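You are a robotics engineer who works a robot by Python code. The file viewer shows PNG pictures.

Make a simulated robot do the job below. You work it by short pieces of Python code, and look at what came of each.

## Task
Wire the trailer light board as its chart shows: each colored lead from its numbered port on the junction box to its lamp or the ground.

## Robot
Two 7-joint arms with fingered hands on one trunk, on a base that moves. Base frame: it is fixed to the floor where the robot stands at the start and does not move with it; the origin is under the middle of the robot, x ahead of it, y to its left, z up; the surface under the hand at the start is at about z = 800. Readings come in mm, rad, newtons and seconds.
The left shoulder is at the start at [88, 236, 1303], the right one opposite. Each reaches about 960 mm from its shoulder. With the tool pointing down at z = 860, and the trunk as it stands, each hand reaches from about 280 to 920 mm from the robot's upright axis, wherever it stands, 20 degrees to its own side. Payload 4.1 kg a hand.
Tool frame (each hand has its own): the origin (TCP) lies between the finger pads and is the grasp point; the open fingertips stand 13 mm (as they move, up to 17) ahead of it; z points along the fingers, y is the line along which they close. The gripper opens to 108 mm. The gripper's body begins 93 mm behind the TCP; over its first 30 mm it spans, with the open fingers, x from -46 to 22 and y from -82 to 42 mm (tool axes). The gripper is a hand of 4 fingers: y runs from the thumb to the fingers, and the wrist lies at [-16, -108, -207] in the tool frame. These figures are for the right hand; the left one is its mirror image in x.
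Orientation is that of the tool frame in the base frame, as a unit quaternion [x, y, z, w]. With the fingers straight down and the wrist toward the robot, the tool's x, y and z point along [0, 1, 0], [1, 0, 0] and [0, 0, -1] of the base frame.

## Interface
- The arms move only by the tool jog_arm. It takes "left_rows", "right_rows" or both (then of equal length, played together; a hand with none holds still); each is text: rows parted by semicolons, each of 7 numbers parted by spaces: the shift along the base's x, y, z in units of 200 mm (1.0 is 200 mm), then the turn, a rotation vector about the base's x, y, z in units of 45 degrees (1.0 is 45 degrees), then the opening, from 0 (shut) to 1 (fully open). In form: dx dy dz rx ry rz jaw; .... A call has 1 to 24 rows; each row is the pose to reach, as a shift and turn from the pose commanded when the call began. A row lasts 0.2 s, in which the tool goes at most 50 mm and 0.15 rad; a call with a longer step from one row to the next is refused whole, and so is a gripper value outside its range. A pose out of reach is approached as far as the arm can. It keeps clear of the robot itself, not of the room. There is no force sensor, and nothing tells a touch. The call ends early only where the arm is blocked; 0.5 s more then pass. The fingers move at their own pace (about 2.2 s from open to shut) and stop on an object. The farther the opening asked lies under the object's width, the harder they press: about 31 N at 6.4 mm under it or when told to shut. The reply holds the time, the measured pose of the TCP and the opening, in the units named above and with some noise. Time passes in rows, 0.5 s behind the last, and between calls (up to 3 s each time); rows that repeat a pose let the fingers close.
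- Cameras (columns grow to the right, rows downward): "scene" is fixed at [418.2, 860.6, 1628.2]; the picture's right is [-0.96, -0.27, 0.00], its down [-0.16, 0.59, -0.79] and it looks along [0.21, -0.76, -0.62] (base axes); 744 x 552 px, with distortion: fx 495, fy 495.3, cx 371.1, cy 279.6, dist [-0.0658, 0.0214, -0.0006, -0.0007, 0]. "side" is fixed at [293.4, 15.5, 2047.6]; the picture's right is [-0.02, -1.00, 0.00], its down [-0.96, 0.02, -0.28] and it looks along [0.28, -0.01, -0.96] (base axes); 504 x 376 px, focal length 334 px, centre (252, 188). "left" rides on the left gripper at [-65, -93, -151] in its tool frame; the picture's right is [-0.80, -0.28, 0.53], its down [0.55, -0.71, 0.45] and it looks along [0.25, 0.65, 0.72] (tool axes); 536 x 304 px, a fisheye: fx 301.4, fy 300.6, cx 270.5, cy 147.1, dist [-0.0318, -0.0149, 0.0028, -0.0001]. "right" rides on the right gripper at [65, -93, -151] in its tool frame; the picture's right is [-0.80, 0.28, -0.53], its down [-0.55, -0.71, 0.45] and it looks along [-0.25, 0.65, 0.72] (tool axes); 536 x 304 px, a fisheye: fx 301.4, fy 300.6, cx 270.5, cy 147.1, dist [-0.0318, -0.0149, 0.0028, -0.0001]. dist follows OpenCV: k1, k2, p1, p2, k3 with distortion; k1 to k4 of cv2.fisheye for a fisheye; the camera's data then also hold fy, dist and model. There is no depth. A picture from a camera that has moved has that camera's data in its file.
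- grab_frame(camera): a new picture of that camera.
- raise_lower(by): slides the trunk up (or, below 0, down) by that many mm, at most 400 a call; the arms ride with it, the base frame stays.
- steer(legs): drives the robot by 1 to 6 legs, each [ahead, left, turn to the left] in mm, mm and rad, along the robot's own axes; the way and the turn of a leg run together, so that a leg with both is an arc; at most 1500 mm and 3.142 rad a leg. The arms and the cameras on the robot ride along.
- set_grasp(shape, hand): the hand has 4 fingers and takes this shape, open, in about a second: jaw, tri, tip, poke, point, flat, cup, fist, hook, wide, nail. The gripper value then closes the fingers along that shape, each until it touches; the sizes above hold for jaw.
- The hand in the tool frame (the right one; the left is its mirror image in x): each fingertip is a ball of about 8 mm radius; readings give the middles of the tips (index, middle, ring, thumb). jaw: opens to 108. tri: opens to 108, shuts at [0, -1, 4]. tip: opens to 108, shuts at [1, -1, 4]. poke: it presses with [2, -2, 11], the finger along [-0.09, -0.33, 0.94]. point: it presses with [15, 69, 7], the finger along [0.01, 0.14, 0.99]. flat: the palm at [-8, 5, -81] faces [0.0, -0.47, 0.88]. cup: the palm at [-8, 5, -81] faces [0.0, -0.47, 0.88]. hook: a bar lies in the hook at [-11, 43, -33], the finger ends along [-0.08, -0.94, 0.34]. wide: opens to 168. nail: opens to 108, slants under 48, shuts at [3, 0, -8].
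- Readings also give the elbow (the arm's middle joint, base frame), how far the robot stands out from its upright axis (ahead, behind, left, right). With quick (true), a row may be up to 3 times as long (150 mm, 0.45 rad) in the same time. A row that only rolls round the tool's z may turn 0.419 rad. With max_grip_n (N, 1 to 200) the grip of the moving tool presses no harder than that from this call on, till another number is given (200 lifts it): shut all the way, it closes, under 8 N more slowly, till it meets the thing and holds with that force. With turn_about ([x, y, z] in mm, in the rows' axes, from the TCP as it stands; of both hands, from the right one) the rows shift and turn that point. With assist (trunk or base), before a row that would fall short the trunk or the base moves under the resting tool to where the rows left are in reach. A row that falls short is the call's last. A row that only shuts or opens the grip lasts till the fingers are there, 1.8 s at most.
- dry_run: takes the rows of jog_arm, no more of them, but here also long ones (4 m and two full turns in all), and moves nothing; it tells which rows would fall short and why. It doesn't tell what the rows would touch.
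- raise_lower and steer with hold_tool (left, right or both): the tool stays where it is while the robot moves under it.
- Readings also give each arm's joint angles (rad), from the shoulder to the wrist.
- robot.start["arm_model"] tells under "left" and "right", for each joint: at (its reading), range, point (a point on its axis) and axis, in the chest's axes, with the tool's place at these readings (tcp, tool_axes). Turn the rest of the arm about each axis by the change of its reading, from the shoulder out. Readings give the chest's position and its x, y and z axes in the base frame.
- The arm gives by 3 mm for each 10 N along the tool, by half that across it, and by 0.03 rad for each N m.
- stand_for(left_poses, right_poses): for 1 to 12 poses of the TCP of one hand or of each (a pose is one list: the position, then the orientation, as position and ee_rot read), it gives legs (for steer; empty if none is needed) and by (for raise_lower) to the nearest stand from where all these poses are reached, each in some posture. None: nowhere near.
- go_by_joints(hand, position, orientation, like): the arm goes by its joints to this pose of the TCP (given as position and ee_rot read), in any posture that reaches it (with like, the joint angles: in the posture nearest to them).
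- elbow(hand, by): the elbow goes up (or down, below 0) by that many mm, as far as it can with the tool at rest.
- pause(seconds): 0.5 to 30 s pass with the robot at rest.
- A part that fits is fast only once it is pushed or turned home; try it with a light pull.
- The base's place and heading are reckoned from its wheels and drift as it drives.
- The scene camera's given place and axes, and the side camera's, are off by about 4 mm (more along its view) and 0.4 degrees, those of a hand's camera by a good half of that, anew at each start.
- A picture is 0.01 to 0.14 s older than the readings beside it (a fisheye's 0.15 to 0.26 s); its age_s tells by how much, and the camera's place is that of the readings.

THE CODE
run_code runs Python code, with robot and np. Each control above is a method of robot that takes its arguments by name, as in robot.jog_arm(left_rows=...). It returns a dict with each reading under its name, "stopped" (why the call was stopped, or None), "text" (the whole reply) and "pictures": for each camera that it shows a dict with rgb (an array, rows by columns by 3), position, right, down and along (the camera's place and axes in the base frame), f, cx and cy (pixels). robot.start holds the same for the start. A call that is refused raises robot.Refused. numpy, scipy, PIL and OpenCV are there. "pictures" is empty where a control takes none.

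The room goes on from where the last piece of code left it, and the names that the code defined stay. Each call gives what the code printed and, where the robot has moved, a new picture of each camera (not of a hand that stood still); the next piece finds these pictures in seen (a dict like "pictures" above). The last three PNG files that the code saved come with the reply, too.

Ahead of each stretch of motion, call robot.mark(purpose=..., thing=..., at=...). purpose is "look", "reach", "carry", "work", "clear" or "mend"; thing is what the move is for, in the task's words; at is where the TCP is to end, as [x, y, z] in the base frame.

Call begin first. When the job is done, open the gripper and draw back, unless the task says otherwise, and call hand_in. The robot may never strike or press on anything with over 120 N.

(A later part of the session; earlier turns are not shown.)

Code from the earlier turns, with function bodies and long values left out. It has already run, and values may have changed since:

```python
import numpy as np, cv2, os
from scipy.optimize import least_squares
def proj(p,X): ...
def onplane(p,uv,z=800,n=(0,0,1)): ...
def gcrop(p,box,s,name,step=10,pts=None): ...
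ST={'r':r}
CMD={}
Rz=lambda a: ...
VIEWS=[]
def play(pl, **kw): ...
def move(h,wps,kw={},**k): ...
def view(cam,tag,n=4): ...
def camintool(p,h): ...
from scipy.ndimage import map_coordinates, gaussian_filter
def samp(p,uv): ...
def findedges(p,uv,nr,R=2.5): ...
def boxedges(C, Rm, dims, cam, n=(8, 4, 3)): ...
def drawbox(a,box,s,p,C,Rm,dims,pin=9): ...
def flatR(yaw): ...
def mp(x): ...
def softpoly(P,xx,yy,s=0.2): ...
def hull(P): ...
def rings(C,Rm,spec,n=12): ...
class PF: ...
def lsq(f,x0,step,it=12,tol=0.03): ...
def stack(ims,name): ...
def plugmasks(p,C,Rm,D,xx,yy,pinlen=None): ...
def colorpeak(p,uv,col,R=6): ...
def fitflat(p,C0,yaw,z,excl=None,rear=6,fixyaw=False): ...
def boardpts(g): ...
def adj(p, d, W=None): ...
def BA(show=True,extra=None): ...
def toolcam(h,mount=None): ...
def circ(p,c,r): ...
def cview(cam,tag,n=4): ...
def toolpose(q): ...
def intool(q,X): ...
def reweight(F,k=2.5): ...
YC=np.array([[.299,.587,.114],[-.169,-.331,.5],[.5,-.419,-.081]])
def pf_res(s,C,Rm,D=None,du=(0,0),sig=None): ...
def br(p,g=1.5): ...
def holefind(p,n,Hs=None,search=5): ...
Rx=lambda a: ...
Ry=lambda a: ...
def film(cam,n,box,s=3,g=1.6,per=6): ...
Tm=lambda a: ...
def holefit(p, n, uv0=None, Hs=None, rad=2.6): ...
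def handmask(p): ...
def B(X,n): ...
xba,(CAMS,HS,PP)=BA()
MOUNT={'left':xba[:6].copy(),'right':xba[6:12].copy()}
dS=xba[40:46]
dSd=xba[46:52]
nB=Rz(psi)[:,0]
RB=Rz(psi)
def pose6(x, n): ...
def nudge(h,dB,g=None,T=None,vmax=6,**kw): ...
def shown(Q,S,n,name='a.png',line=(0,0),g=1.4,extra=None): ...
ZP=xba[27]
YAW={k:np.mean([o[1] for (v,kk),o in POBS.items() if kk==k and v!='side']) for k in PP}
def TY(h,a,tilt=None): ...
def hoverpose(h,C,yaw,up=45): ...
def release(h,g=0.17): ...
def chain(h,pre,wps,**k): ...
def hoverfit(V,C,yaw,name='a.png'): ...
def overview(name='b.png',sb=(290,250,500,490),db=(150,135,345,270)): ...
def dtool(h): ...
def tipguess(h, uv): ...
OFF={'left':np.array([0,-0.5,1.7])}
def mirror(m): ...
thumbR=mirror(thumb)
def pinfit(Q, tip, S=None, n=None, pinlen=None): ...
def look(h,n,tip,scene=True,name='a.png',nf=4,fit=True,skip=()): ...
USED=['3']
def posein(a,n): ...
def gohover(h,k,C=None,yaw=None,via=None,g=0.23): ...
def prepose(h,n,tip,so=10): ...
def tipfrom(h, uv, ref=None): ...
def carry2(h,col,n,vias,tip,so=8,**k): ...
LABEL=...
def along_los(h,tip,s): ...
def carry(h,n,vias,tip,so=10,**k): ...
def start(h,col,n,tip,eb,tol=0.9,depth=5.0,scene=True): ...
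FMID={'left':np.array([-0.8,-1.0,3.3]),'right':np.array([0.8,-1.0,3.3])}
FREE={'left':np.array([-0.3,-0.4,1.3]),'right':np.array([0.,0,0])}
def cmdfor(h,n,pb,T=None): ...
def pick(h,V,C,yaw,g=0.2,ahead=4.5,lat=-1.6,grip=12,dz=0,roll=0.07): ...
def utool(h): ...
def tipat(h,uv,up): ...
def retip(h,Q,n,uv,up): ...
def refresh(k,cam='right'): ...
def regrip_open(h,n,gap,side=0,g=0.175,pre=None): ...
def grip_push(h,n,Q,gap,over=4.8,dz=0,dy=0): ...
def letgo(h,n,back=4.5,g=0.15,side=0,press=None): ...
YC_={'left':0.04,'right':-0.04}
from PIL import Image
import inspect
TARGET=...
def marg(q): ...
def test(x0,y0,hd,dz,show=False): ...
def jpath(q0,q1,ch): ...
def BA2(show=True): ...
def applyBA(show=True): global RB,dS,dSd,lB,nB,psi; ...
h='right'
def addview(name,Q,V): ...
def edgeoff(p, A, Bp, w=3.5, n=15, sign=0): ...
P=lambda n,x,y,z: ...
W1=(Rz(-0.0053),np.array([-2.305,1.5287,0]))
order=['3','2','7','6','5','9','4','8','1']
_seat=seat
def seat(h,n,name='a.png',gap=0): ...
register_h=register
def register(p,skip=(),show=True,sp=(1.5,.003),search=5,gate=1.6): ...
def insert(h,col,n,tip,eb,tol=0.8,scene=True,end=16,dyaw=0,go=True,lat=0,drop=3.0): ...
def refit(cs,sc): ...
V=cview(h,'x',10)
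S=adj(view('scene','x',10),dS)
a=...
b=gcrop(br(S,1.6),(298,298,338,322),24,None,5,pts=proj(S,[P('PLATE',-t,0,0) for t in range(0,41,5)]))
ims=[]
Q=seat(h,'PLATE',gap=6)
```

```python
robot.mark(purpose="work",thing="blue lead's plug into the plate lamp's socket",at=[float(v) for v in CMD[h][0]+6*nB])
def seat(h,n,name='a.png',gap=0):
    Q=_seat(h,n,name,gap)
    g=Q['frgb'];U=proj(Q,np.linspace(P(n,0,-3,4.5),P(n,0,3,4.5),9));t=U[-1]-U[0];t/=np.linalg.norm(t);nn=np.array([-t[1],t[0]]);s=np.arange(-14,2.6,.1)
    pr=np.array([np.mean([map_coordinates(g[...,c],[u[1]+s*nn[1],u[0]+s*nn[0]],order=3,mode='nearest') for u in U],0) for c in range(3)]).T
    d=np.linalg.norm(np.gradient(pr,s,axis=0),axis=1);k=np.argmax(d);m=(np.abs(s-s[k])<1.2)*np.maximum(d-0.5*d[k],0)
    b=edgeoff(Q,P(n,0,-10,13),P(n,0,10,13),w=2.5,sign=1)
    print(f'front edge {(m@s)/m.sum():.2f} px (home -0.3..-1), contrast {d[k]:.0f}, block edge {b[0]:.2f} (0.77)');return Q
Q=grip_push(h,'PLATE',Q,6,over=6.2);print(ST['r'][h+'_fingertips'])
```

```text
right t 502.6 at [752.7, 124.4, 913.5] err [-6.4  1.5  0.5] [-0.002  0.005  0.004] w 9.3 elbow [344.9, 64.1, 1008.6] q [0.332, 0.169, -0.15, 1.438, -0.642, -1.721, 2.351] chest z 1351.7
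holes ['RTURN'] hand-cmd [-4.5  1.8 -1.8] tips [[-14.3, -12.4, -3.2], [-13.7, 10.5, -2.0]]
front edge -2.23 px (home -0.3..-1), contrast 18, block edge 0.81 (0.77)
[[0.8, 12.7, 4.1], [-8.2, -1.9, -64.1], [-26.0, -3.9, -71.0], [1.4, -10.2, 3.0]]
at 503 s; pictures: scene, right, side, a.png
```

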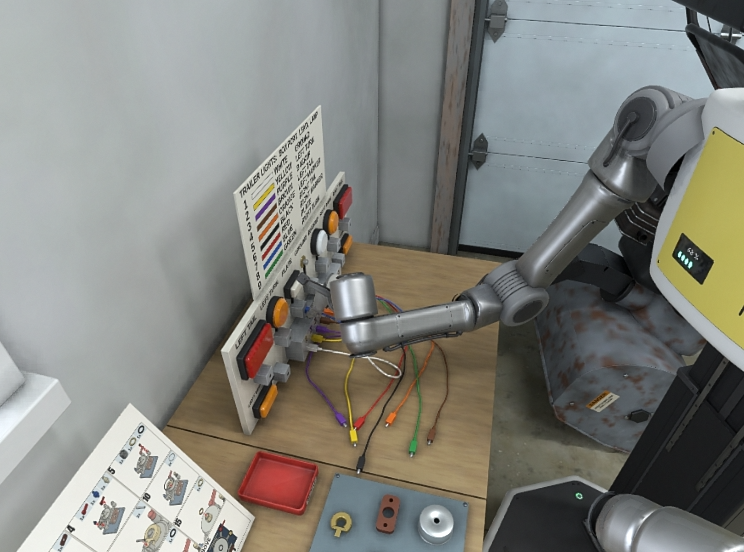

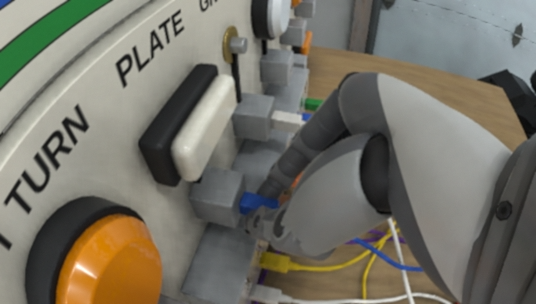

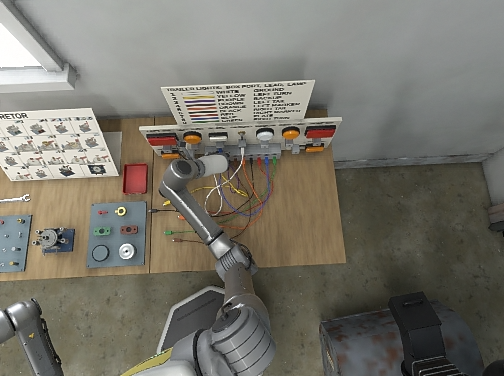

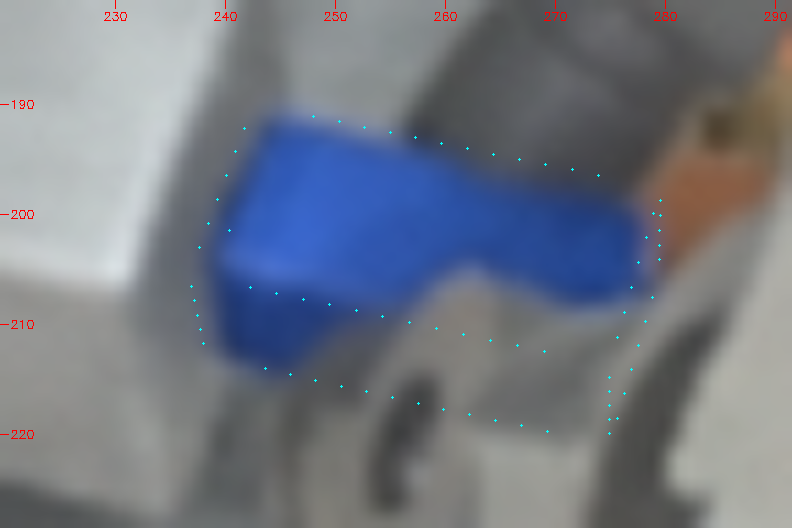

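```python
def flush(Q,n):
    g=Q['frgb'];U=proj(Q,np.linspace(P(n,0,-3,4.5),P(n,0,3,4.5),9));t=U[-1]-U[0];t/=np.linalg.norm(t);nn=np.array([-t[1],t[0]]);s=np.arange(-10,2.2,.1)
    pr=np.array([np.mean([map_coordinates(g[...,c],[u[1]+s*nn[1],u[0]+s*nn[0]],order=3,mode='nearest') for u in U],0) for c in range(3)]).T
    d=np.linalg.norm(np.gradient(pr,s,axis=0),axis=1);k=np.argmax(d);m=(np.abs(s-s[k])<1.2)*np.maximum(d-0.5*d[k],0)
    b=edgeoff(Q,P(n,0,-10,13),P(n,0,10,13),w=2.5,sign=1)
    print(f'{n}: front edge {(m@s)/m.sum():.2f} px, contrast {d[k]:.0f}, block edge {b[0]:.2f}')
robot.mark(purpose="clear",thing="blue lead's plug in the plate lamp's socket",at=[float(v) for v in CMD[h][0]+RB@[-33,14,48]])
Q=letgo(h,'PLATE',back=6.5,g=0.19,side=0,press=[1.4,0,1.8]);flush(Q,'PLATE')
sc,sd=overview('a.png')
```

```text
right t 505.2 at [723.9, 137.2, 963.2] err [-1.4  1.1  2.1] [-0.002  0.003  0.004] w 27.5 elbow [336.5, 69.4, 1003.4] q [0.321, 0.143, -0.171, 1.614, -0.691, -1.866, 2.26] chest z 1353.8
['BACK', 'RTAIL']
PLATE: front edge 0.28 px, contrast 22, block edge 0.46
at 505 s; pictures: scene, right, side, c.png, a.png
```

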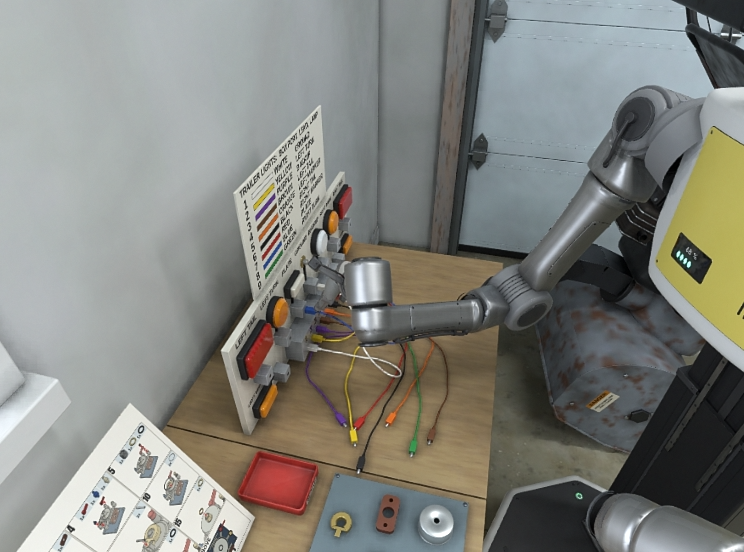

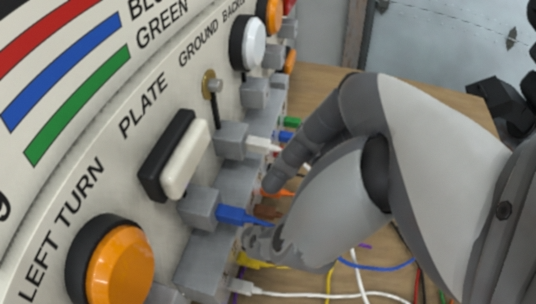

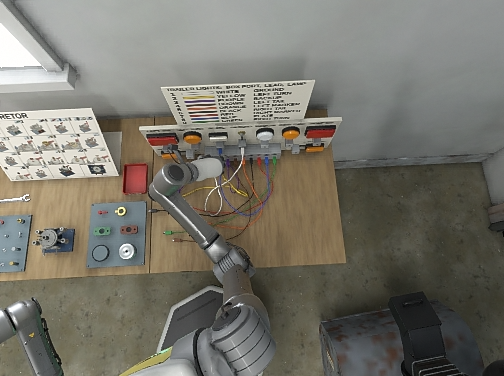

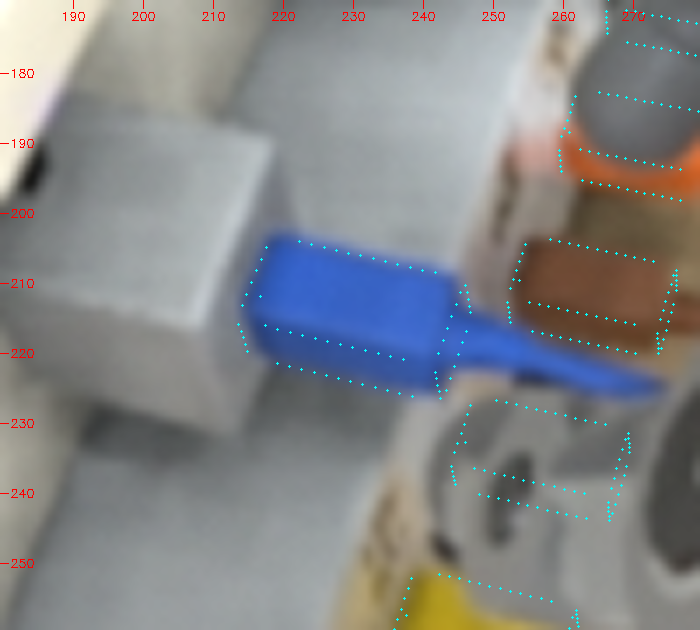

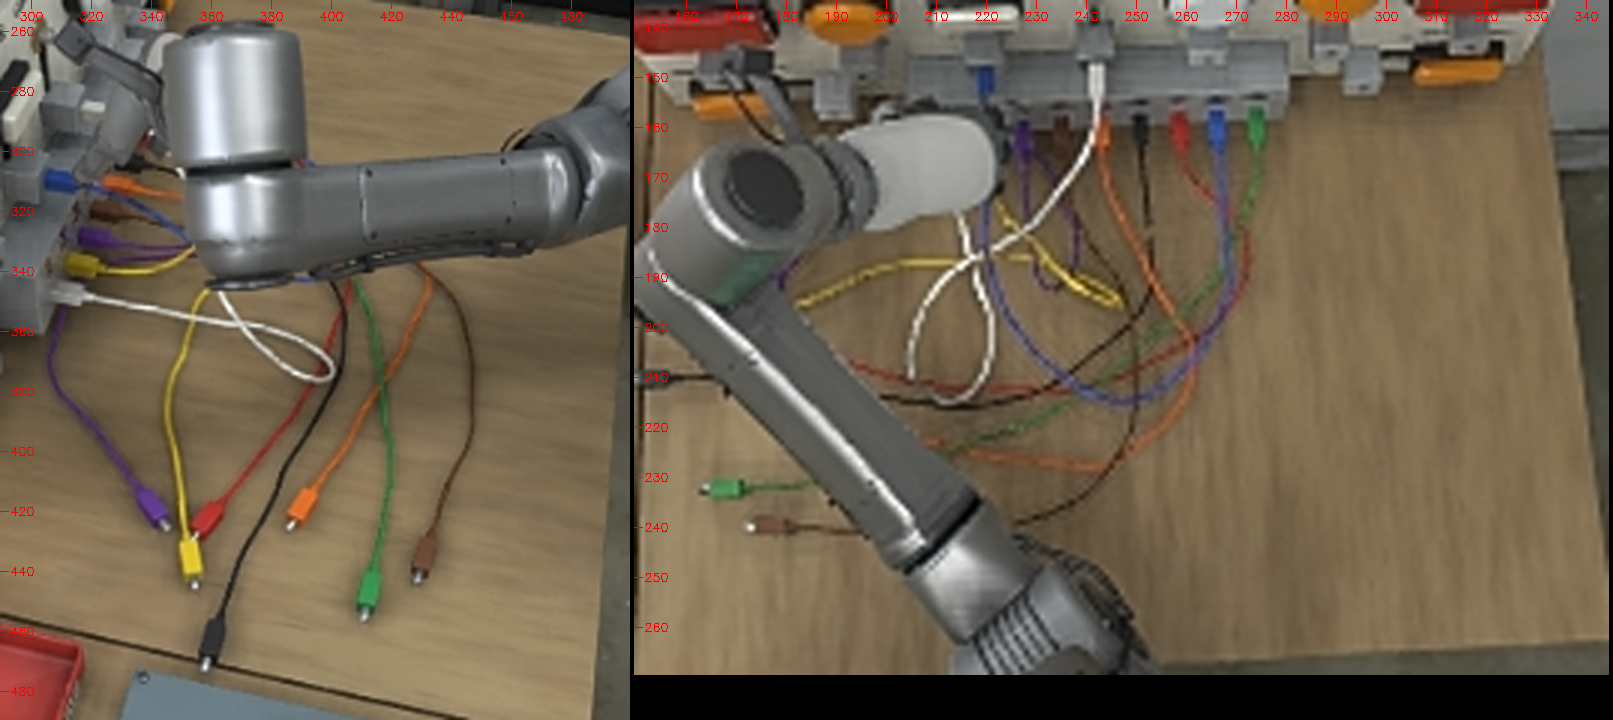

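```python
refit(['purple','yellow','orange'],sc)
Xh,Th=hoverpose(h,PP['purple','L'],YAW['purple','L']);print(Xh.round(0))
out=gohover(h,('purple','L'),via=[((680,180,985),TY(h,0.7),0.22),((635,250,950),TY(h,1.75),0.2)],g=0.19)
if out: VH,Cg,yg=out
```

```text
purple [636.4 303.4 806.2] 2.38 3.4
yellow [600.4 334.7 806.2] 2.02 8.7
orange [540.9 277.5 806.2] 1.29 4.9
[637. 272. 852.]
right t 509.9 at [635.2, 274.2, 851.3] err [-1.7  2.  -0.2] [ 0.003  0.003 -0.002] w 19.2 elbow [450.7, -140.6, 1140.9] q [0.424, 0.93, -0.843, 1.656, 1.438, -0.527, 0.236] chest z 1353.5
plug [637.1 304.  806.2] yaw 2.368 rms 2.89 hand-cmd [-1.2  3.2 -1.3]
at 510 s; pictures: scene, right, side, a.png
```

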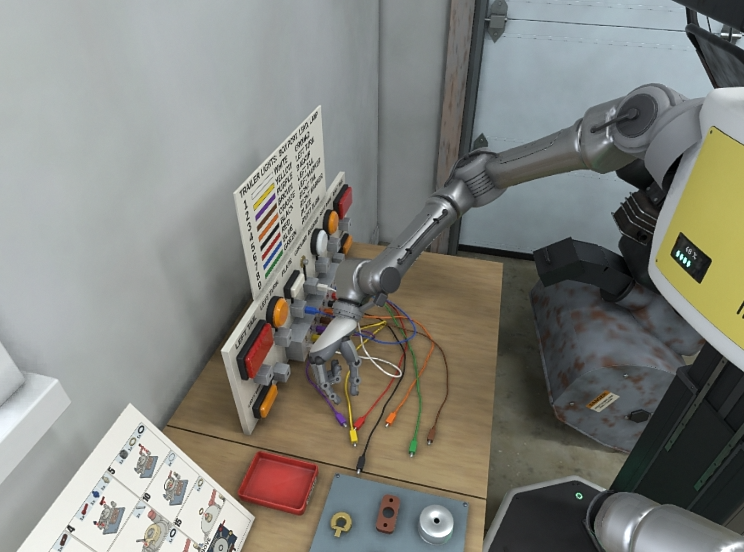

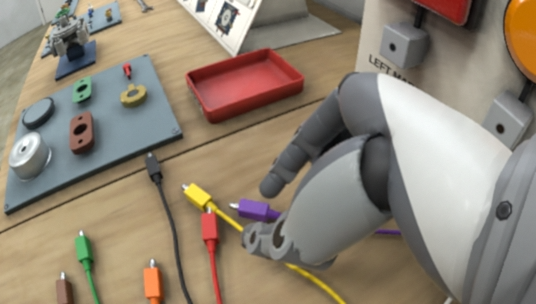

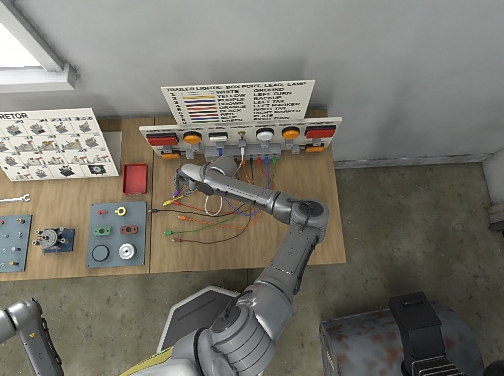

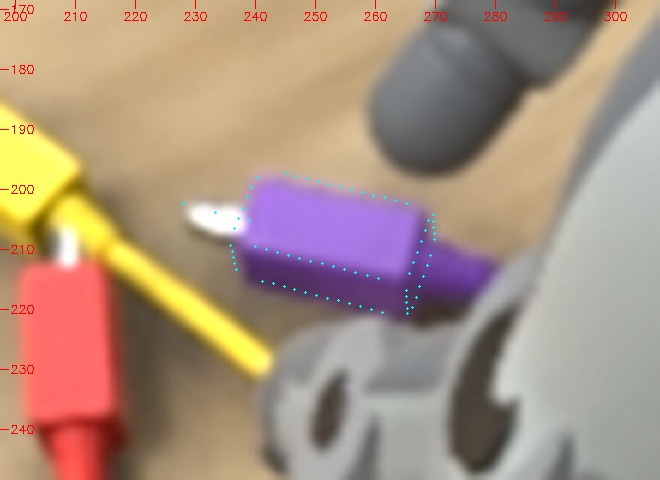

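```python
for c,C0,y0 in (('red',onplane(VH,(209,228),ZP+3),1.3),('yellow',PP['yellow','L'],2.02)):
    C,yaw,e,F=fitflat(VH,C0,y0,ZP,thumbR);print(c,C.round(1),round(yaw,2),round(e,1));PP[c,'L']=C;YAW[c,'L']=yaw
VG=pick(h,VH,Cg,yg,ahead=5.5,dz=0.3,lat=-0.9,g=0.175)
```

```text
red [599.  304.2 806.2] 1.28 10.0
yellow [601.1 336.1 806.2] 2.0 8.6
right t 512.9 at [644.3, 301.3, 814.4] err [1.7 1.8 3.4] [ 0.006 -0.001 -0.001] w 7.0 elbow [458.6, -96.7, 1126.2] q [0.48, 0.815, -0.885, 1.501, 1.403, -0.553, 0.265] chest z 1352.5
[[0.9, 10.5, 5.5], [-8.7, -4.4, -57.9], [-27.1, -6.7, -65.6], [-0.2, -11.5, 2.9]] hand z 812.4
at 513 s; pictures: scene, right, side, a.png
```

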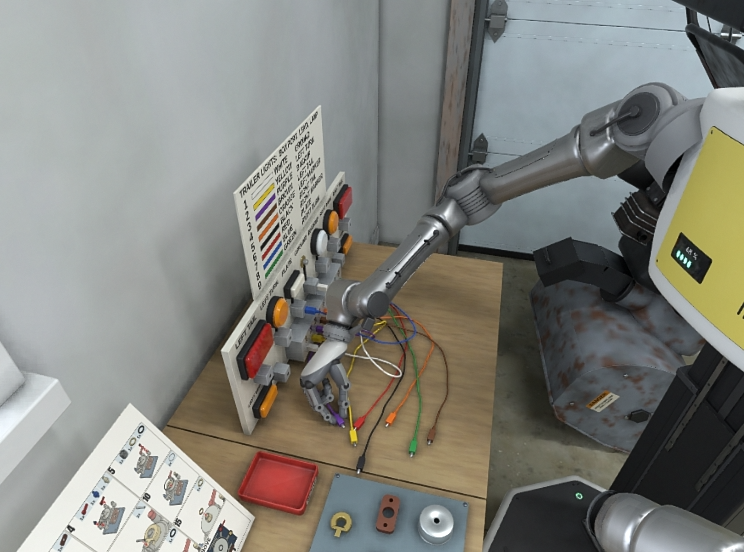

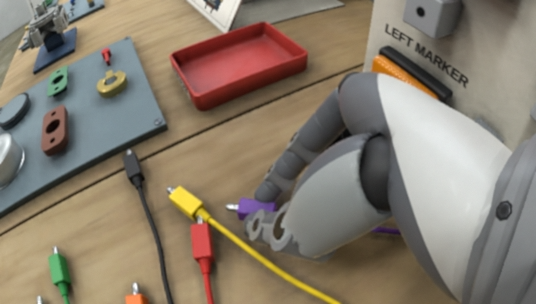

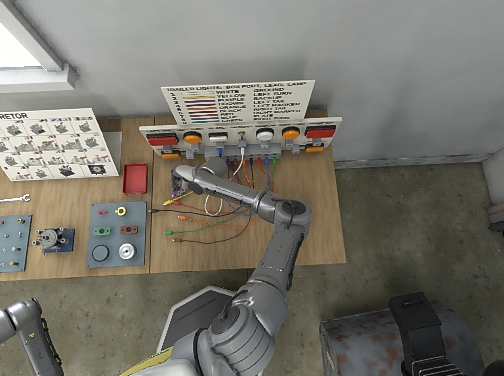

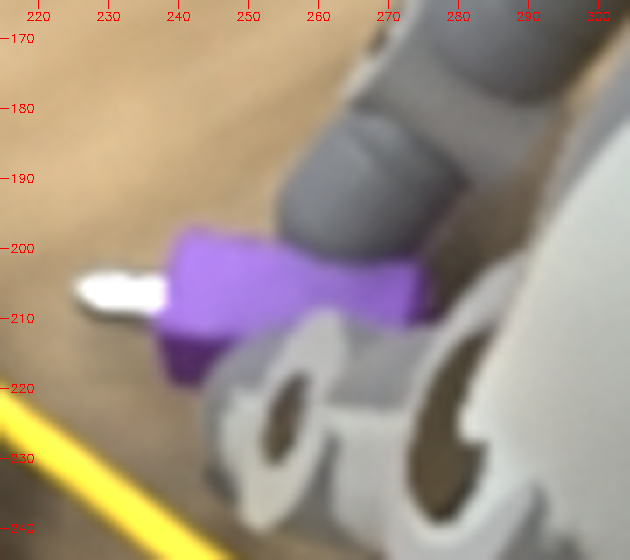

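```python
UPT=-7.2;TIPT=tipat(h,(225.3,206.0),UPT);f=np.array(ST['r'][h+'_fingertips']);ym=(f[0,1]+f[3,1])/2
print(TIPT.round(1),'in-hand yaw',round((ym-TIPT[1])/27,3))
YC_['right']=-0.085;OFF['right']=np.array([-0.6,2.4,-0.2])
out=carry2(h,'purple','BACK',[((640,285,900),2.1),((615,195,975),1.4),((610,60,985),0.7),((665,-35,945),0.1)],TIPT,so=5.5)
if out: Q,_,eb=out
```

```text
[18.5 -2.1 21.8] in-hand yaw 0.061
27 every row is in reach
right t 519.4 at [744.3, -40.1, 919.3] err [1.7 2.2 0.4] [0.002 0.003 0.004] w 8.2 elbow [312.8, -40.3, 1000.5] q [0.129, 0.347, 0.009, 1.637, -0.506, -1.644, 2.248] chest z 1353.5
holes ['BACK', 'RTURN', 'RTAIL'] d [ 1.2  0.1 -0.8] hand-cmd [-0.3  4.1  0.8] [3. 0. 3.] rigid tip [-5.18  1.82  1.04]
at 519 s; pictures: scene, right, side, a.png
```

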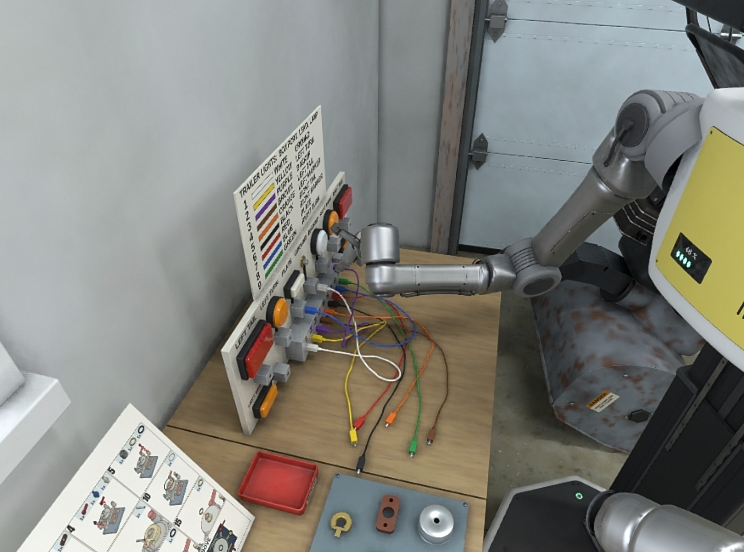

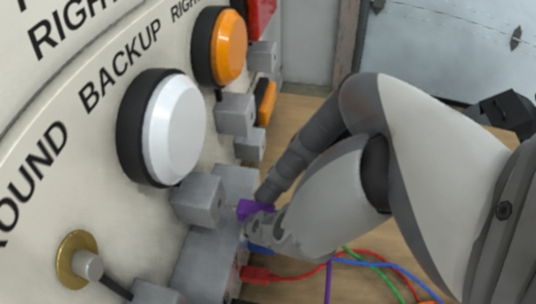

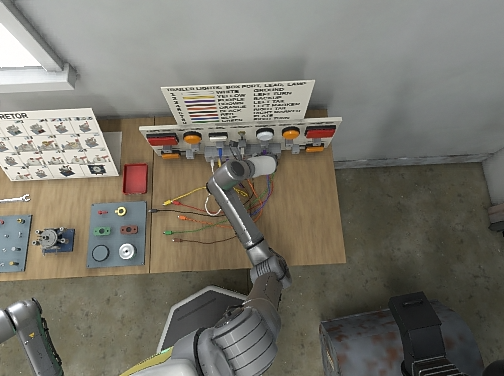

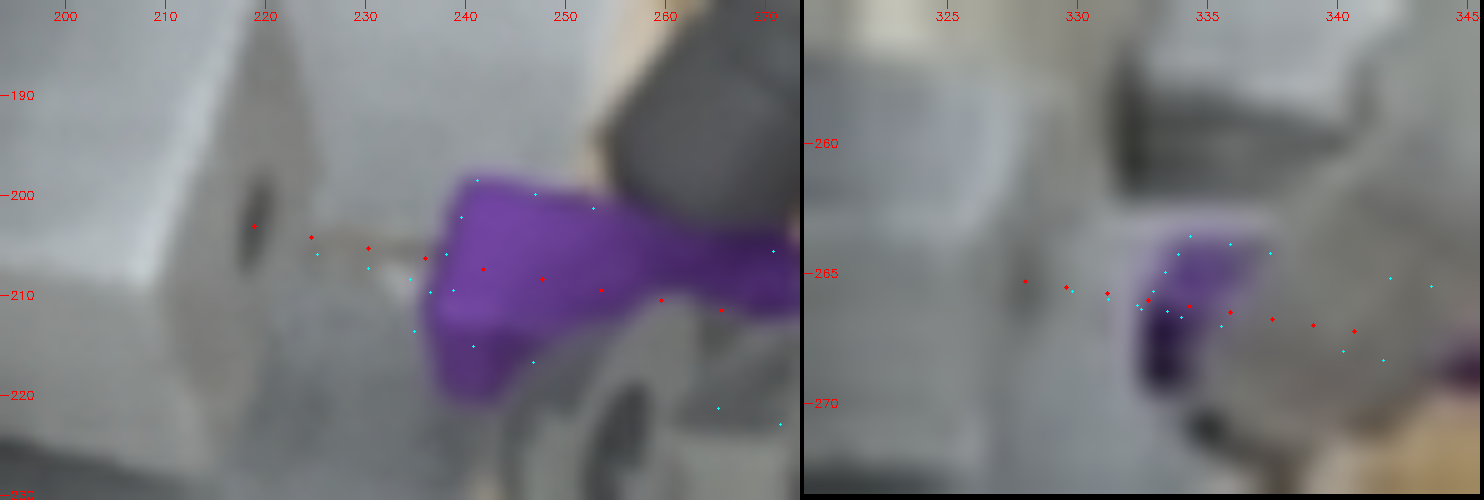

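```python
def pinzoom(Q,n,name='b.png'):
    bx=(214,192,254,224);x=Q['frgb'][bx[1]:bx[3],bx[0]:bx[2]];lo,hi=np.percentile(x@YC[0],[25,99.5])
    a=gcrop(np.clip((Q['frgb']-lo+25)*220/(hi-lo+25),0,255).astype(np.uint8),bx,22,None,5)
    for u,v in proj(Q,[P(n,-t,0,0) for t in range(0,25,3)]): cv2.circle(a,(int((u-bx[0]+.5)*22),int((v-bx[1]+.5)*22)),2,(255,0,0),-1)
    Image.fromarray(a).save(name)
Q,_,eb=look(h,'BACK',TIPT,fit=False,nf=10);pinzoom(Q,'BACK');print(ST['r'][h+'_fingertips'],Q.get('lines'))
```

```text
holes ['BACK', 'RTURN', 'RTAIL'] d [ 1.2  0.1 -0.7] hand-cmd [-0.3  4.1  0.8] [3. 0. 3.] rigid tip [-5.17  1.79  1.01]
[[0.6, 11.2, 4.1], [-9.7, -2.8, -61.6], [-28.0, -5.7, -70.2], [-0.7, -13.2, 2.9]] ['BACK', 'BACK', 'RTURN']
at 519 s; pictures: a.png, b.png
```

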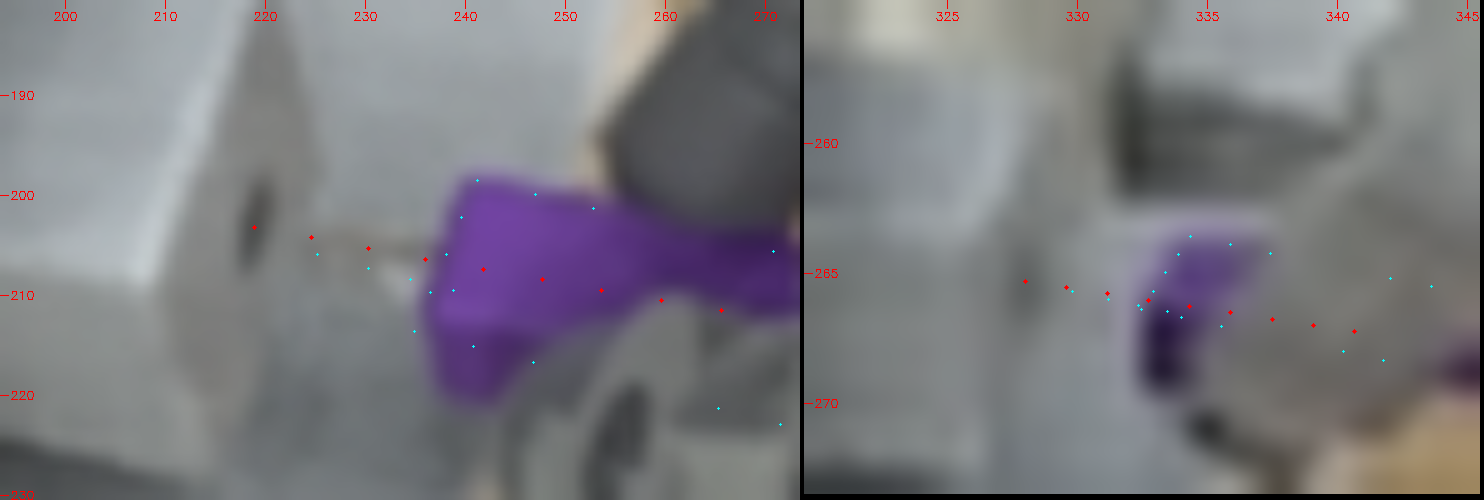

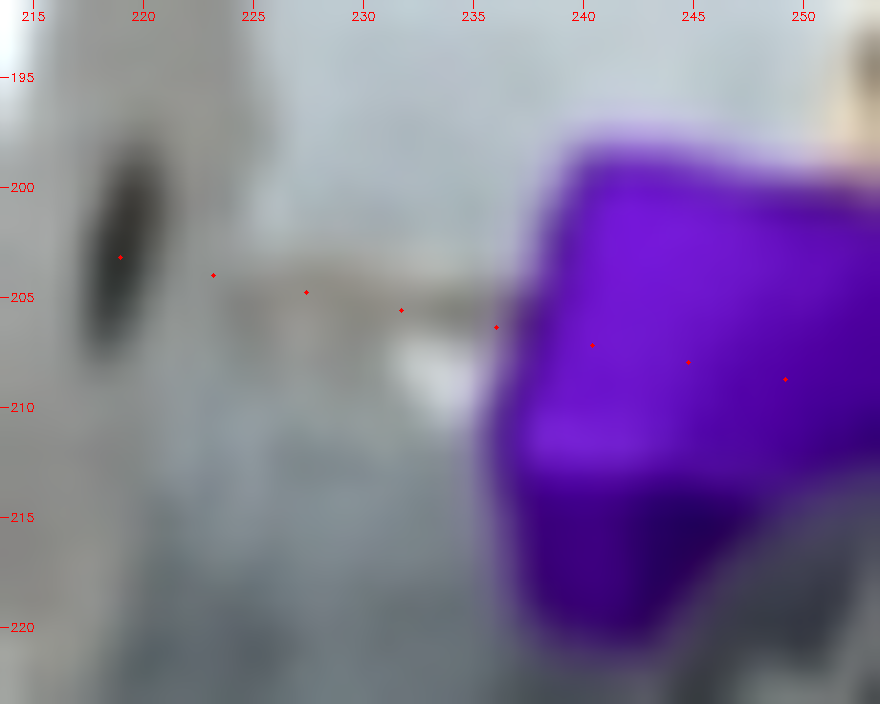

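```python
def align(h,col,n,tip,eb,dyaw=0,dep=-1.2,gain=0.9):
    robot.mark(purpose="work",thing=f"{col} lead's plug into {LABEL[n]}",at=[float(v) for v in CMD[h][0]+(9.6-eb[0])*nB])
    X,T,_=CMD[h];T2=Rz(dyaw)@T
    move(h,[(X+RB@[max(dep-eb[0],0),-gain*eb[1],-gain*eb[2]]+T@tip-T2@tip,T2,0)],vmax=3)
    Q,_,eb=look(h,n,tip,fit=False,nf=8);print('across the line of sight',round(0.87*eb[1]-0.5*eb[2],2),'along',round(0.5*eb[1]+0.87*eb[2],2));return Q,eb
def push(h,n,eb,end=16,grip=18,drop=2.4,lat=0,first=2.8):
    X,T,_=CMD[h];Pt=lambda d,k,c=0.8:X+RB@[d-eb[0],k*lat-c*eb[1],-k*drop-c*eb[2]]
    if first: move(h,[(Pt(first,0.15),T,0)],vmax=2.5)
    move(h,[(Pt(9,0.7),T,0),(Pt(end,1),T,0)],kw=dict(max_grip_n=grip),vmax=2.8)
    print(ST['r'][h+'_fingertips']);return seat(h,n)
TIPT,eb=retip(h,Q,'BACK',(223.8,206.2),UPT)
Q,eb=align(h,'purple','BACK',TIPT,eb)
```

```text
tip [19.3 -2.6 22.3] [-4.23  2.15  1.01]
right t 520.3 at [745.7, -45.1, 919.1] err [ 0.  -1.   1.1] [0.002 0.003 0.004] w 6.8 elbow [309.3, -40.2, 1001.6] q [0.129, 0.351, 0.014, 1.63, -0.501, -1.635, 2.246] chest z 1353.5
holes ['RMARK'] d [-2.2 -4.5 -0.7] hand-cmd [ 2.2 -1.5  2.9] [-4.  1.  2.] rigid tip [ 1.27 -5.43  2.13]
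across the line of sight -5.79 along -0.86
at 520 s; pictures: scene, right, side, a.png
```

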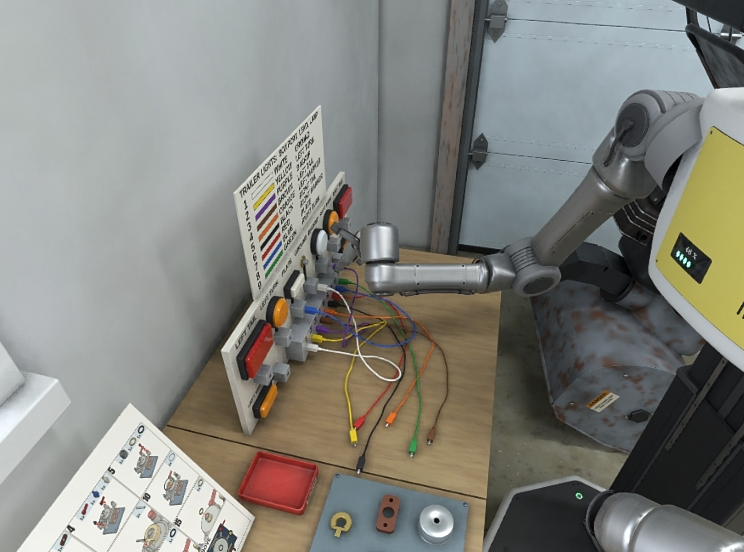

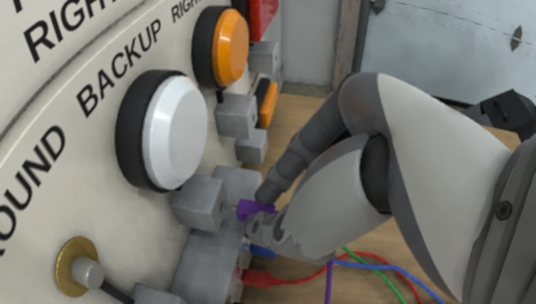

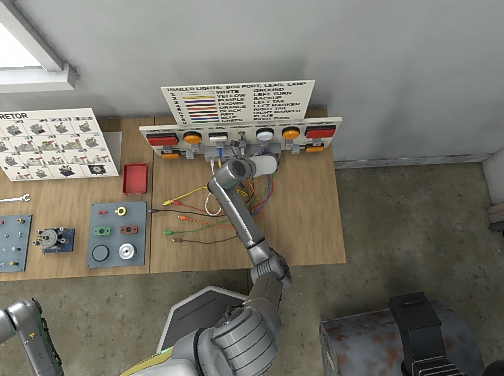

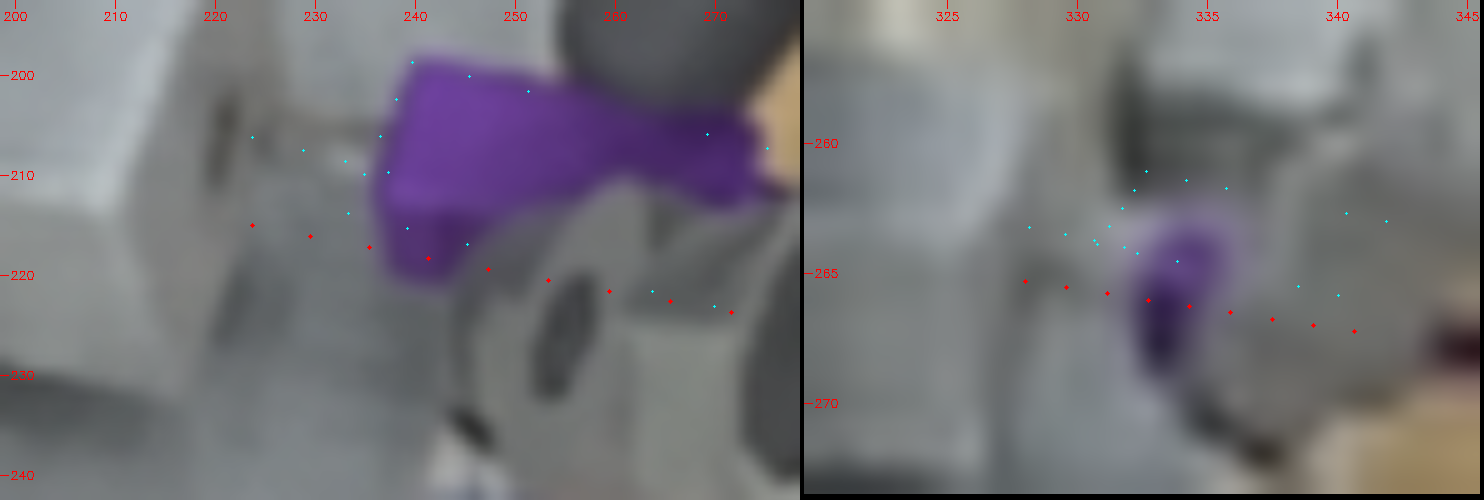

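```python
register_l=register
def register(p,skip=(),show=True,sp=(1.3,.0025),**k):
    if p['cam']!='right': return register_h(p,skip,show)
    hm=handmask(p);q=p;d=np.zeros(6);obs={};lines=[]
    def solve():
        ns=list(obs)
        def f(d):
            q=adj(p,d);return np.r_[d/np.repeat(sp,3),((proj(q,[HS[n] for n in ns])-[obs[n][0] for n in ns])/.25).ravel() if ns else [],[(proj(q,M)[0]@nn-t)/.35 for M,nn,t,_ in lines]]
        o=least_squares(f,d,x_scale=[1,1,1,.003,.003,.003]);return o.x,o
    o=None
    for dist,n in sorted((np.linalg.norm(proj(p,HS[n])[0]-[225,200]),n) for n in TARGET.values()):
        v=p['position']-HS[n];vb=RB.T@v;uv=proj(q,P(n,10,0,13))[0];D=np.linalg.norm(v)
        if D>400 or not(20<uv[0]<515 and 15<uv[1]<288) or hm[int(uv[1]),int(uv[0])]: continue
        if vb[1]>40 and vb[2]>60 and D<340:
            for A,Bp in ((P(n,.5,-9,13),P(n,.5,9,13)),(P(n,4,13.55,13),P(n,22,13.55,13))):
                first=len(lines)<2 and not obs;e,nn,c=edgeoff(q,A,Bp,w=5 if first else 2.4,sign=1)
                if c>4 and abs(e)<(4.3 if first else 1.3): M=(A+Bp)/2;lines.append((M,nn,proj(q,M)[0]@nn+e,n))
                elif show: print('rej line',n,round(e,1),round(c,1))
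            if lines: d,o=solve();q=adj(p,d)
        uv=proj(q,HS[n])[0]
        if n not in skip and -vb[0]/D>0.13 and 6<uv[0]<530 and 6<uv[1]<298 and not hm[int(uv[1]),int(uv[0])]:
            u,c,e=holefit(p,n,uv)
            if 0.35<c<1.1 and e<0.05 and np.linalg.norm(u-uv)<(1.4 if lines else 4): obs[n]=(u,c,e);d,o=solve();q=adj(p,d)
            elif show: print('rej hole',n,(u-uv).round(1),round(c,2),round(e,3))
    q=dict(q);q['obs']=obs;q['d']=d;q['lines']=[l[3] for l in lines];q['cov']=None if o is None else np.linalg.inv(o.jac.T@o.jac)
    if show and o is not None: print('reg',d[:3].round(1),(d[3:]*1e3).round(1),list(obs),q['lines'],o.fun[6:].round(1),np.sqrt(np.diag(q['cov']))[:3].round(2))
    return q
register(cview(h,'x',8),skip=USED+['BACK'])
Q,_,eb=look(h,'BACK',TIPT,fit=False,nf=8);print('across',round(0.87*eb[1]-0.5*eb[2],2),'along',round(0.5*eb[1]+0.87*eb[2],2))
```

```text
rej hole RMARK [0.7 1. ] -0.23 0.028
rej line RTURN -1.4 8.9
rej hole RTURN [1.2 0.7] -0.69 0.158
rej line RTAIL -1.9 7.4
rej line RTAIL -1.5 6.9
rej hole RTAIL [-2.   0.8] 0.74 0.015
reg [-0.2 -0.1  0.9] [ 0.4 -3.4 -2.5] [] ['BACK', 'BACK', 'RMARK', 'RMARK', 'RTURN'] [-1.5  0.4  0.7 -0.5  1.5] [0.51 0.53 1.02]
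holes [] d [-0.1 -0.1  1. ] hand-cmd [ 0.3  1.  -1.8] [-0.  1.  7.] rigid tip [-0.6  -2.79 -2.54]
across -1.16 along -3.6
at 520 s; pictures: a.png
```

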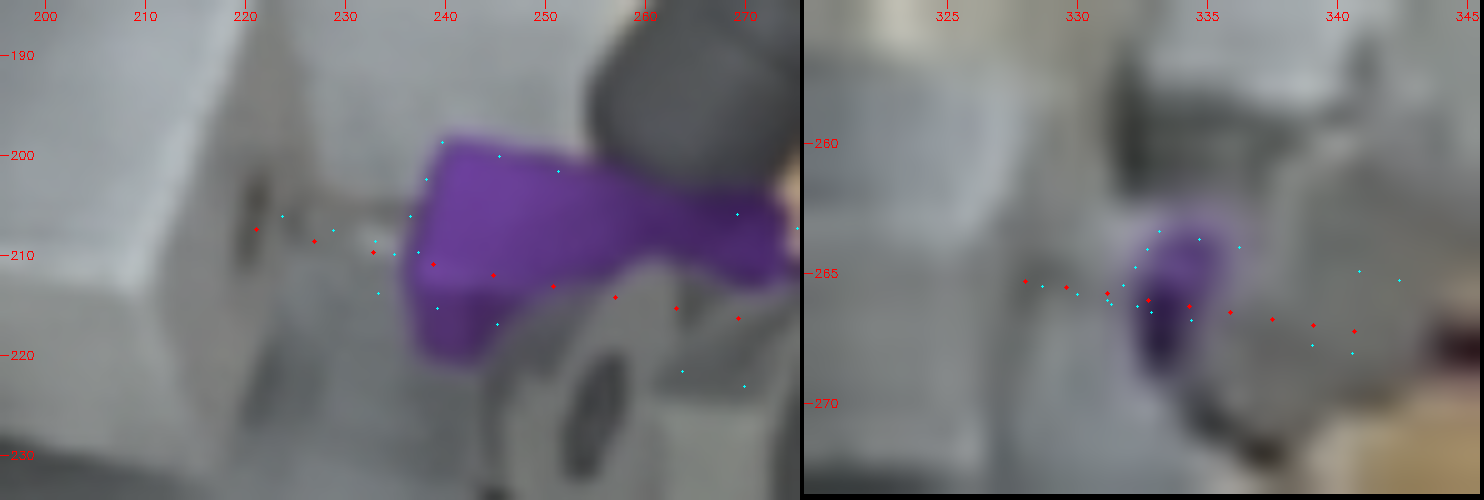

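```python
sel={}
for p in VIEWS:
    if p['cam']=='right' and p['state']['right_position'][0]>700: 
        k=p['state']['clock'];sel.setdefault(k,[]).append(p)
VS={}
for k,l in sel.items():
    p=dict(l[-1]);p['frgb']=np.mean([q['frgb'] for q in l],0);VS[k]=p
def blocklines(n,g):
    xf,hy,zt=g
    return {'front':(P(n,xf,-8,zt),P(n,xf,8,zt),1),'near':(P(n,4,hy,zt),P(n,22,hy,zt),1)}
rows=[]
for k,p in VS.items():
    V=adj(p,MOUNT['right']);tgt=min(TARGET.values(),key=lambda n:np.linalg.norm(HS[n]-p['state']['right_position']))
    used={'GND':[] if k<474 else['GND'],'PLATE':['GND']+(['PLATE'] if k>492 else[]),'BACK':['GND','PLATE']}[tgt]
    q=register(V,skip=[str(i) for i in range(1,10)]+used+(['GND'] if 472<k else[])+(['BACK'] if k>520 else []),show=False)
    o=[]
    for n in TARGET.values():
        uv=proj(q,P(n,10,0,13))[0];vb=RB.T@(q['position']-HS[n])
        if np.linalg.norm(vb)<420 and vb[1]>40 and 20<uv[0]<515 and 15<uv[1]<288:
            o.append((n,[round(edgeoff(q,A,Bp,w=2.6,sign=1)[0],1) for A,Bp,s in blocklines(n,(.5,13.55,13)).values()]))
    x,T=toolpose(q);e=RB.T@(x-p['cmd']['right'][0]);e2=RB.T@(np.array(p['state']['right_position'])-p['cmd']['right'][0]);e3=RB.T@(toolpose(V)[0]-p['cmd']['right'][0])
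    al=np.array([0,.5,.87]);print(k,tgt,list(q['obs']),'along: image %.1f reading %.1f cam %.1f'%(e@al,e2@al,e3@al),[(n,[float(t) for t in v]) for n,v in o])
```

```text
471.7 GND ['GND', 'BACK'] along: image 1.9 reading 1.7 cam 1.1 [('GND', [0.1, -0.2]), ('BACK', [-0.4, -0.5]), ('RTAIL', [-1.6, -0.6]), ('RMARK', [-1.7, 0.6]), ('RTURN', [-2.2, -0.4])]
472.8 GND ['BACK'] along: image 1.7 reading 1.4 cam 1.0 [('GND', [0.1, -0.1]), ('BACK', [-0.3, -0.5]), ('RTAIL', [-1.5, -0.7]), ('RMARK', [-0.8, 0.2]), ('RTURN', [-2.1, -0.4])]
474.7 GND ['BACK'] along: image 1.5 reading -1.0 cam 1.0 [('GND', [0.1, -0.1]), ('BACK', [-1.3, -0.4]), ('RTAIL', [-1.6, -0.8]), ('RMARK', [-1.6, 0.1]), ('RTURN', [-2.1, -0.4])]
475.4 GND ['BACK'] along: image 2.1 reading 2.1 cam 1.7 [('GND', [0.0, -0.1]), ('BACK', [-1.7, -0.5]), ('RTAIL', [-1.1, -0.8]), ('RMARK', [-1.2, 0.1]), ('RTURN', [-2.1, -0.5])]
476.1 GND ['BACK'] along: image 3.3 reading 1.7 cam 2.9 [('GND', [0.2, -0.1]), ('BACK', [-0.3, -0.5]), ('RTAIL', [-1.2, -0.6]), ('RMARK', [-0.7, 0.2]), ('RTURN', [-1.9, -0.3])]
476.9 GND ['BACK'] along: image 3.0 reading 1.2 cam 2.3 [('GND', [0.3, 0.0]), ('BACK', [-0.9, -0.5]), ('RTAIL', [-1.0, -0.4]), ('RMARK', [-1.1, 0.3]), ('RTURN', [-1.7, -0.2])]
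477.6 GND ['BACK'] along: image 3.9 reading 3.6 cam 3.2 [('GND', [0.3, -0.0]), ('BACK', [-0.7, -0.3]), ('RTAIL', [-0.9, -0.4]), ('RMARK', [-1.0, 0.5]), ('RTURN', [-1.5, -0.2])]
478.3 GND ['BACK', 'RTURN'] along: image 2.6 reading 2.2 cam 2.7 [('GND', [0.2, 0.2]), ('BACK', [-0.6, -0.5]), ('RTAIL', [-0.2, -1.0]), ('RMARK', [-0.3, 0.0]), ('RTURN', [-0.9, -0.7])]
479.0 GND ['BACK', 'RTURN'] along: image 1.4 reading 0.5 cam 0.3 [('GND', [0.1, -0.0]), ('BACK', [-0.7, -0.3]), ('RTAIL', [-1.0, -0.6]), ('RMARK', [-1.0, 0.4]), ('RTURN', [-1.4, -0.3])]
481.1 GND ['BACK'] along: image -0.4 reading -1.1 cam -0.9 [('GND', [0.1, 0.1]), ('BACK', [-0.5, -0.6]), ('RTURN', [-2.1, -0.9])]
491.7 PLATE ['PLATE'] along: image 1.6 reading 0.3 cam 0.6 [('GND', [0.4, 0.1]), ('BACK', [-0.4, -0.3]), ('PLATE', [-0.1, -0.4]), ('RTURN', [-2.2, -0.2])]
492.8 PLATE [] along: image 0.5 reading -0.3 cam -1.1 [('GND', [0.1, 0.0]), ('BACK', [-0.1, -0.3]), ('PLATE', [-0.1, 0.1]), ('RTURN', [-1.7, -0.1])]
493.5 PLATE [] along: image 0.1 reading -0.3 cam -1.0 [('GND', [0.1, 0.1]), ('BACK', [-0.2, -0.3]), ('PLATE', [-0.0, 0.0]), ('RTURN', [-1.7, -0.1])]
494.2 PLATE [] along: image 1.7 reading 1.2 cam 0.2 [('GND', [0.2, 0.1]), ('BACK', [-0.1, -0.3]), ('PLATE', [-0.1, 0.1]), ('RTURN', [-1.2, -0.2])]
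494.9 PLATE [] along: image 1.1 reading -0.5 cam 1.0 [('GND', [0.2, 0.2]), ('BACK', [-0.3, -0.1]), ('PLATE', [-0.0, -0.1]), ('RTURN', [-1.6, -0.0])]
497.0 PLATE [] along: image 1.7 reading 0.7 cam 0.9 [('GND', [0.2, 0.3]), ('BACK', [-0.8, -0.3]), ('PLATE', [0.1, -0.1]), ('RTURN', [-0.8, -0.2])]
499.9 PLATE [] along: image 0.5 reading -1.1 cam 0.0 [('GND', [0.2, 0.1]), ('BACK', [-0.6, -0.1]), ('PLATE', [0.1, 0.0]), ('RTURN', [-1.6, -0.2])]
502.6 PLATE [] along: image 2.4 reading 1.3 cam 1.3 [('GND', [0.1, 0.1]), ('BACK', [-0.5, -0.2]), ('PLATE', [0.1, 0.1]), ('RTURN', [-1.0, -0.3])]
505.2 PLATE ['BACK'] along: image 4.0 reading 2.4 cam 3.1 [('GND', [-0.1, 0.2]), ('BACK', [-2.0, -0.4]), ('PLATE', [-0.1, 0.1])]
519.4 BACK ['BACK', 'RTAIL'] along: image 3.1 reading 1.4 cam 2.2 [('BACK', [0.1, -0.4]), ('RTAIL', [-0.9, -0.8]), ('RMARK', [-1.6, 0.1]), ('RTURN', [-2.1, -0.3])]
520.3 BACK [] along: image -1.1 reading 0.5 cam -0.2 [('BACK', [0.5, -0.1]), ('RTAIL', [-2.1, -1.5]), ('RMARK', [-0.3, 0.2]), ('RTURN', [-2.1, -1.3])]
at 520 s; pictures: none, as the robot has not moved
```

```python
src=inspect.getsource(register).replace("for A,Bp in ((P(n,.5,-9,13),P(n,.5,9,13)),(P(n,4,13.55,13),P(n,22,13.55,13))):","for A,Bp in ([(P(n,.5,-9,13),P(n,.5,9,13))] if (not lines and -vb[0]/D>0.15) or -vb[0]/D>0.2 else [])+[(P(n,4,13.7,13),P(n,22,13.7,13))]:")
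exec(src)
for k in (519.4,520.3):
    q=register(adj(VS[k],MOUNT['right']),skip=USED+(['BACK'] if k>520 else []));x,T=toolpose(q);e=B(x+T@TIPT,'BACK');print(k,e,'across',round(0.87*e[1]-0.5*e[2],2),'along',round(0.5*e[1]+0.87*e[2],2))
Q,_,eb=look(h,'BACK',TIPT,fit=False,nf=8);pinzoom(Q,'BACK')
```

```text
rej hole RMARK [-1.3  0.7] 0.41 0.038
rej line RTURN -1.9 15.7
rej hole RTURN [-0.4 -0.2] 0.45 0.062
reg [ 1.2  0.3 -1.2] [-1.1  1.1  1.4] ['BACK', 'RTAIL'] ['BACK', 'BACK', 'RMARK', 'RTURN', 'RTAIL'] [-0.2  0.7  0.1  1.7 -0.1  0.6 -0.5  0.7  2.4] [0.48 0.49 0.61]
519.4 [-4.32  2.42  1.3 ] across 1.46 along 2.34
rej hole RMARK [0.6 2.8] -0.21 0.028
rej line RTURN -1.4 13.1
rej hole RTURN [-0.2 -0.5] 0.51 0.052
reg [ 0.1 -0.6 -1.8] [-0.8  0.4  1. ] ['RTAIL'] ['BACK', 'BACK', 'RMARK', 'RTURN', 'RTAIL'] [ 0.2  0.2  0.2  0.1 -1.9  0.8  1.2] [0.5  0.5  0.65]
520.3 [-1.81 -1.46 -0.34] across -1.1 along -1.03
holes ['RTAIL'] d [ 0.1 -0.6 -1.7] hand-cmd [-0.9  2.4  0.4] [1. 2. 2.] rigid tip [-1.82 -1.47 -0.34]
at 520 s; pictures: a.png, b.png
```

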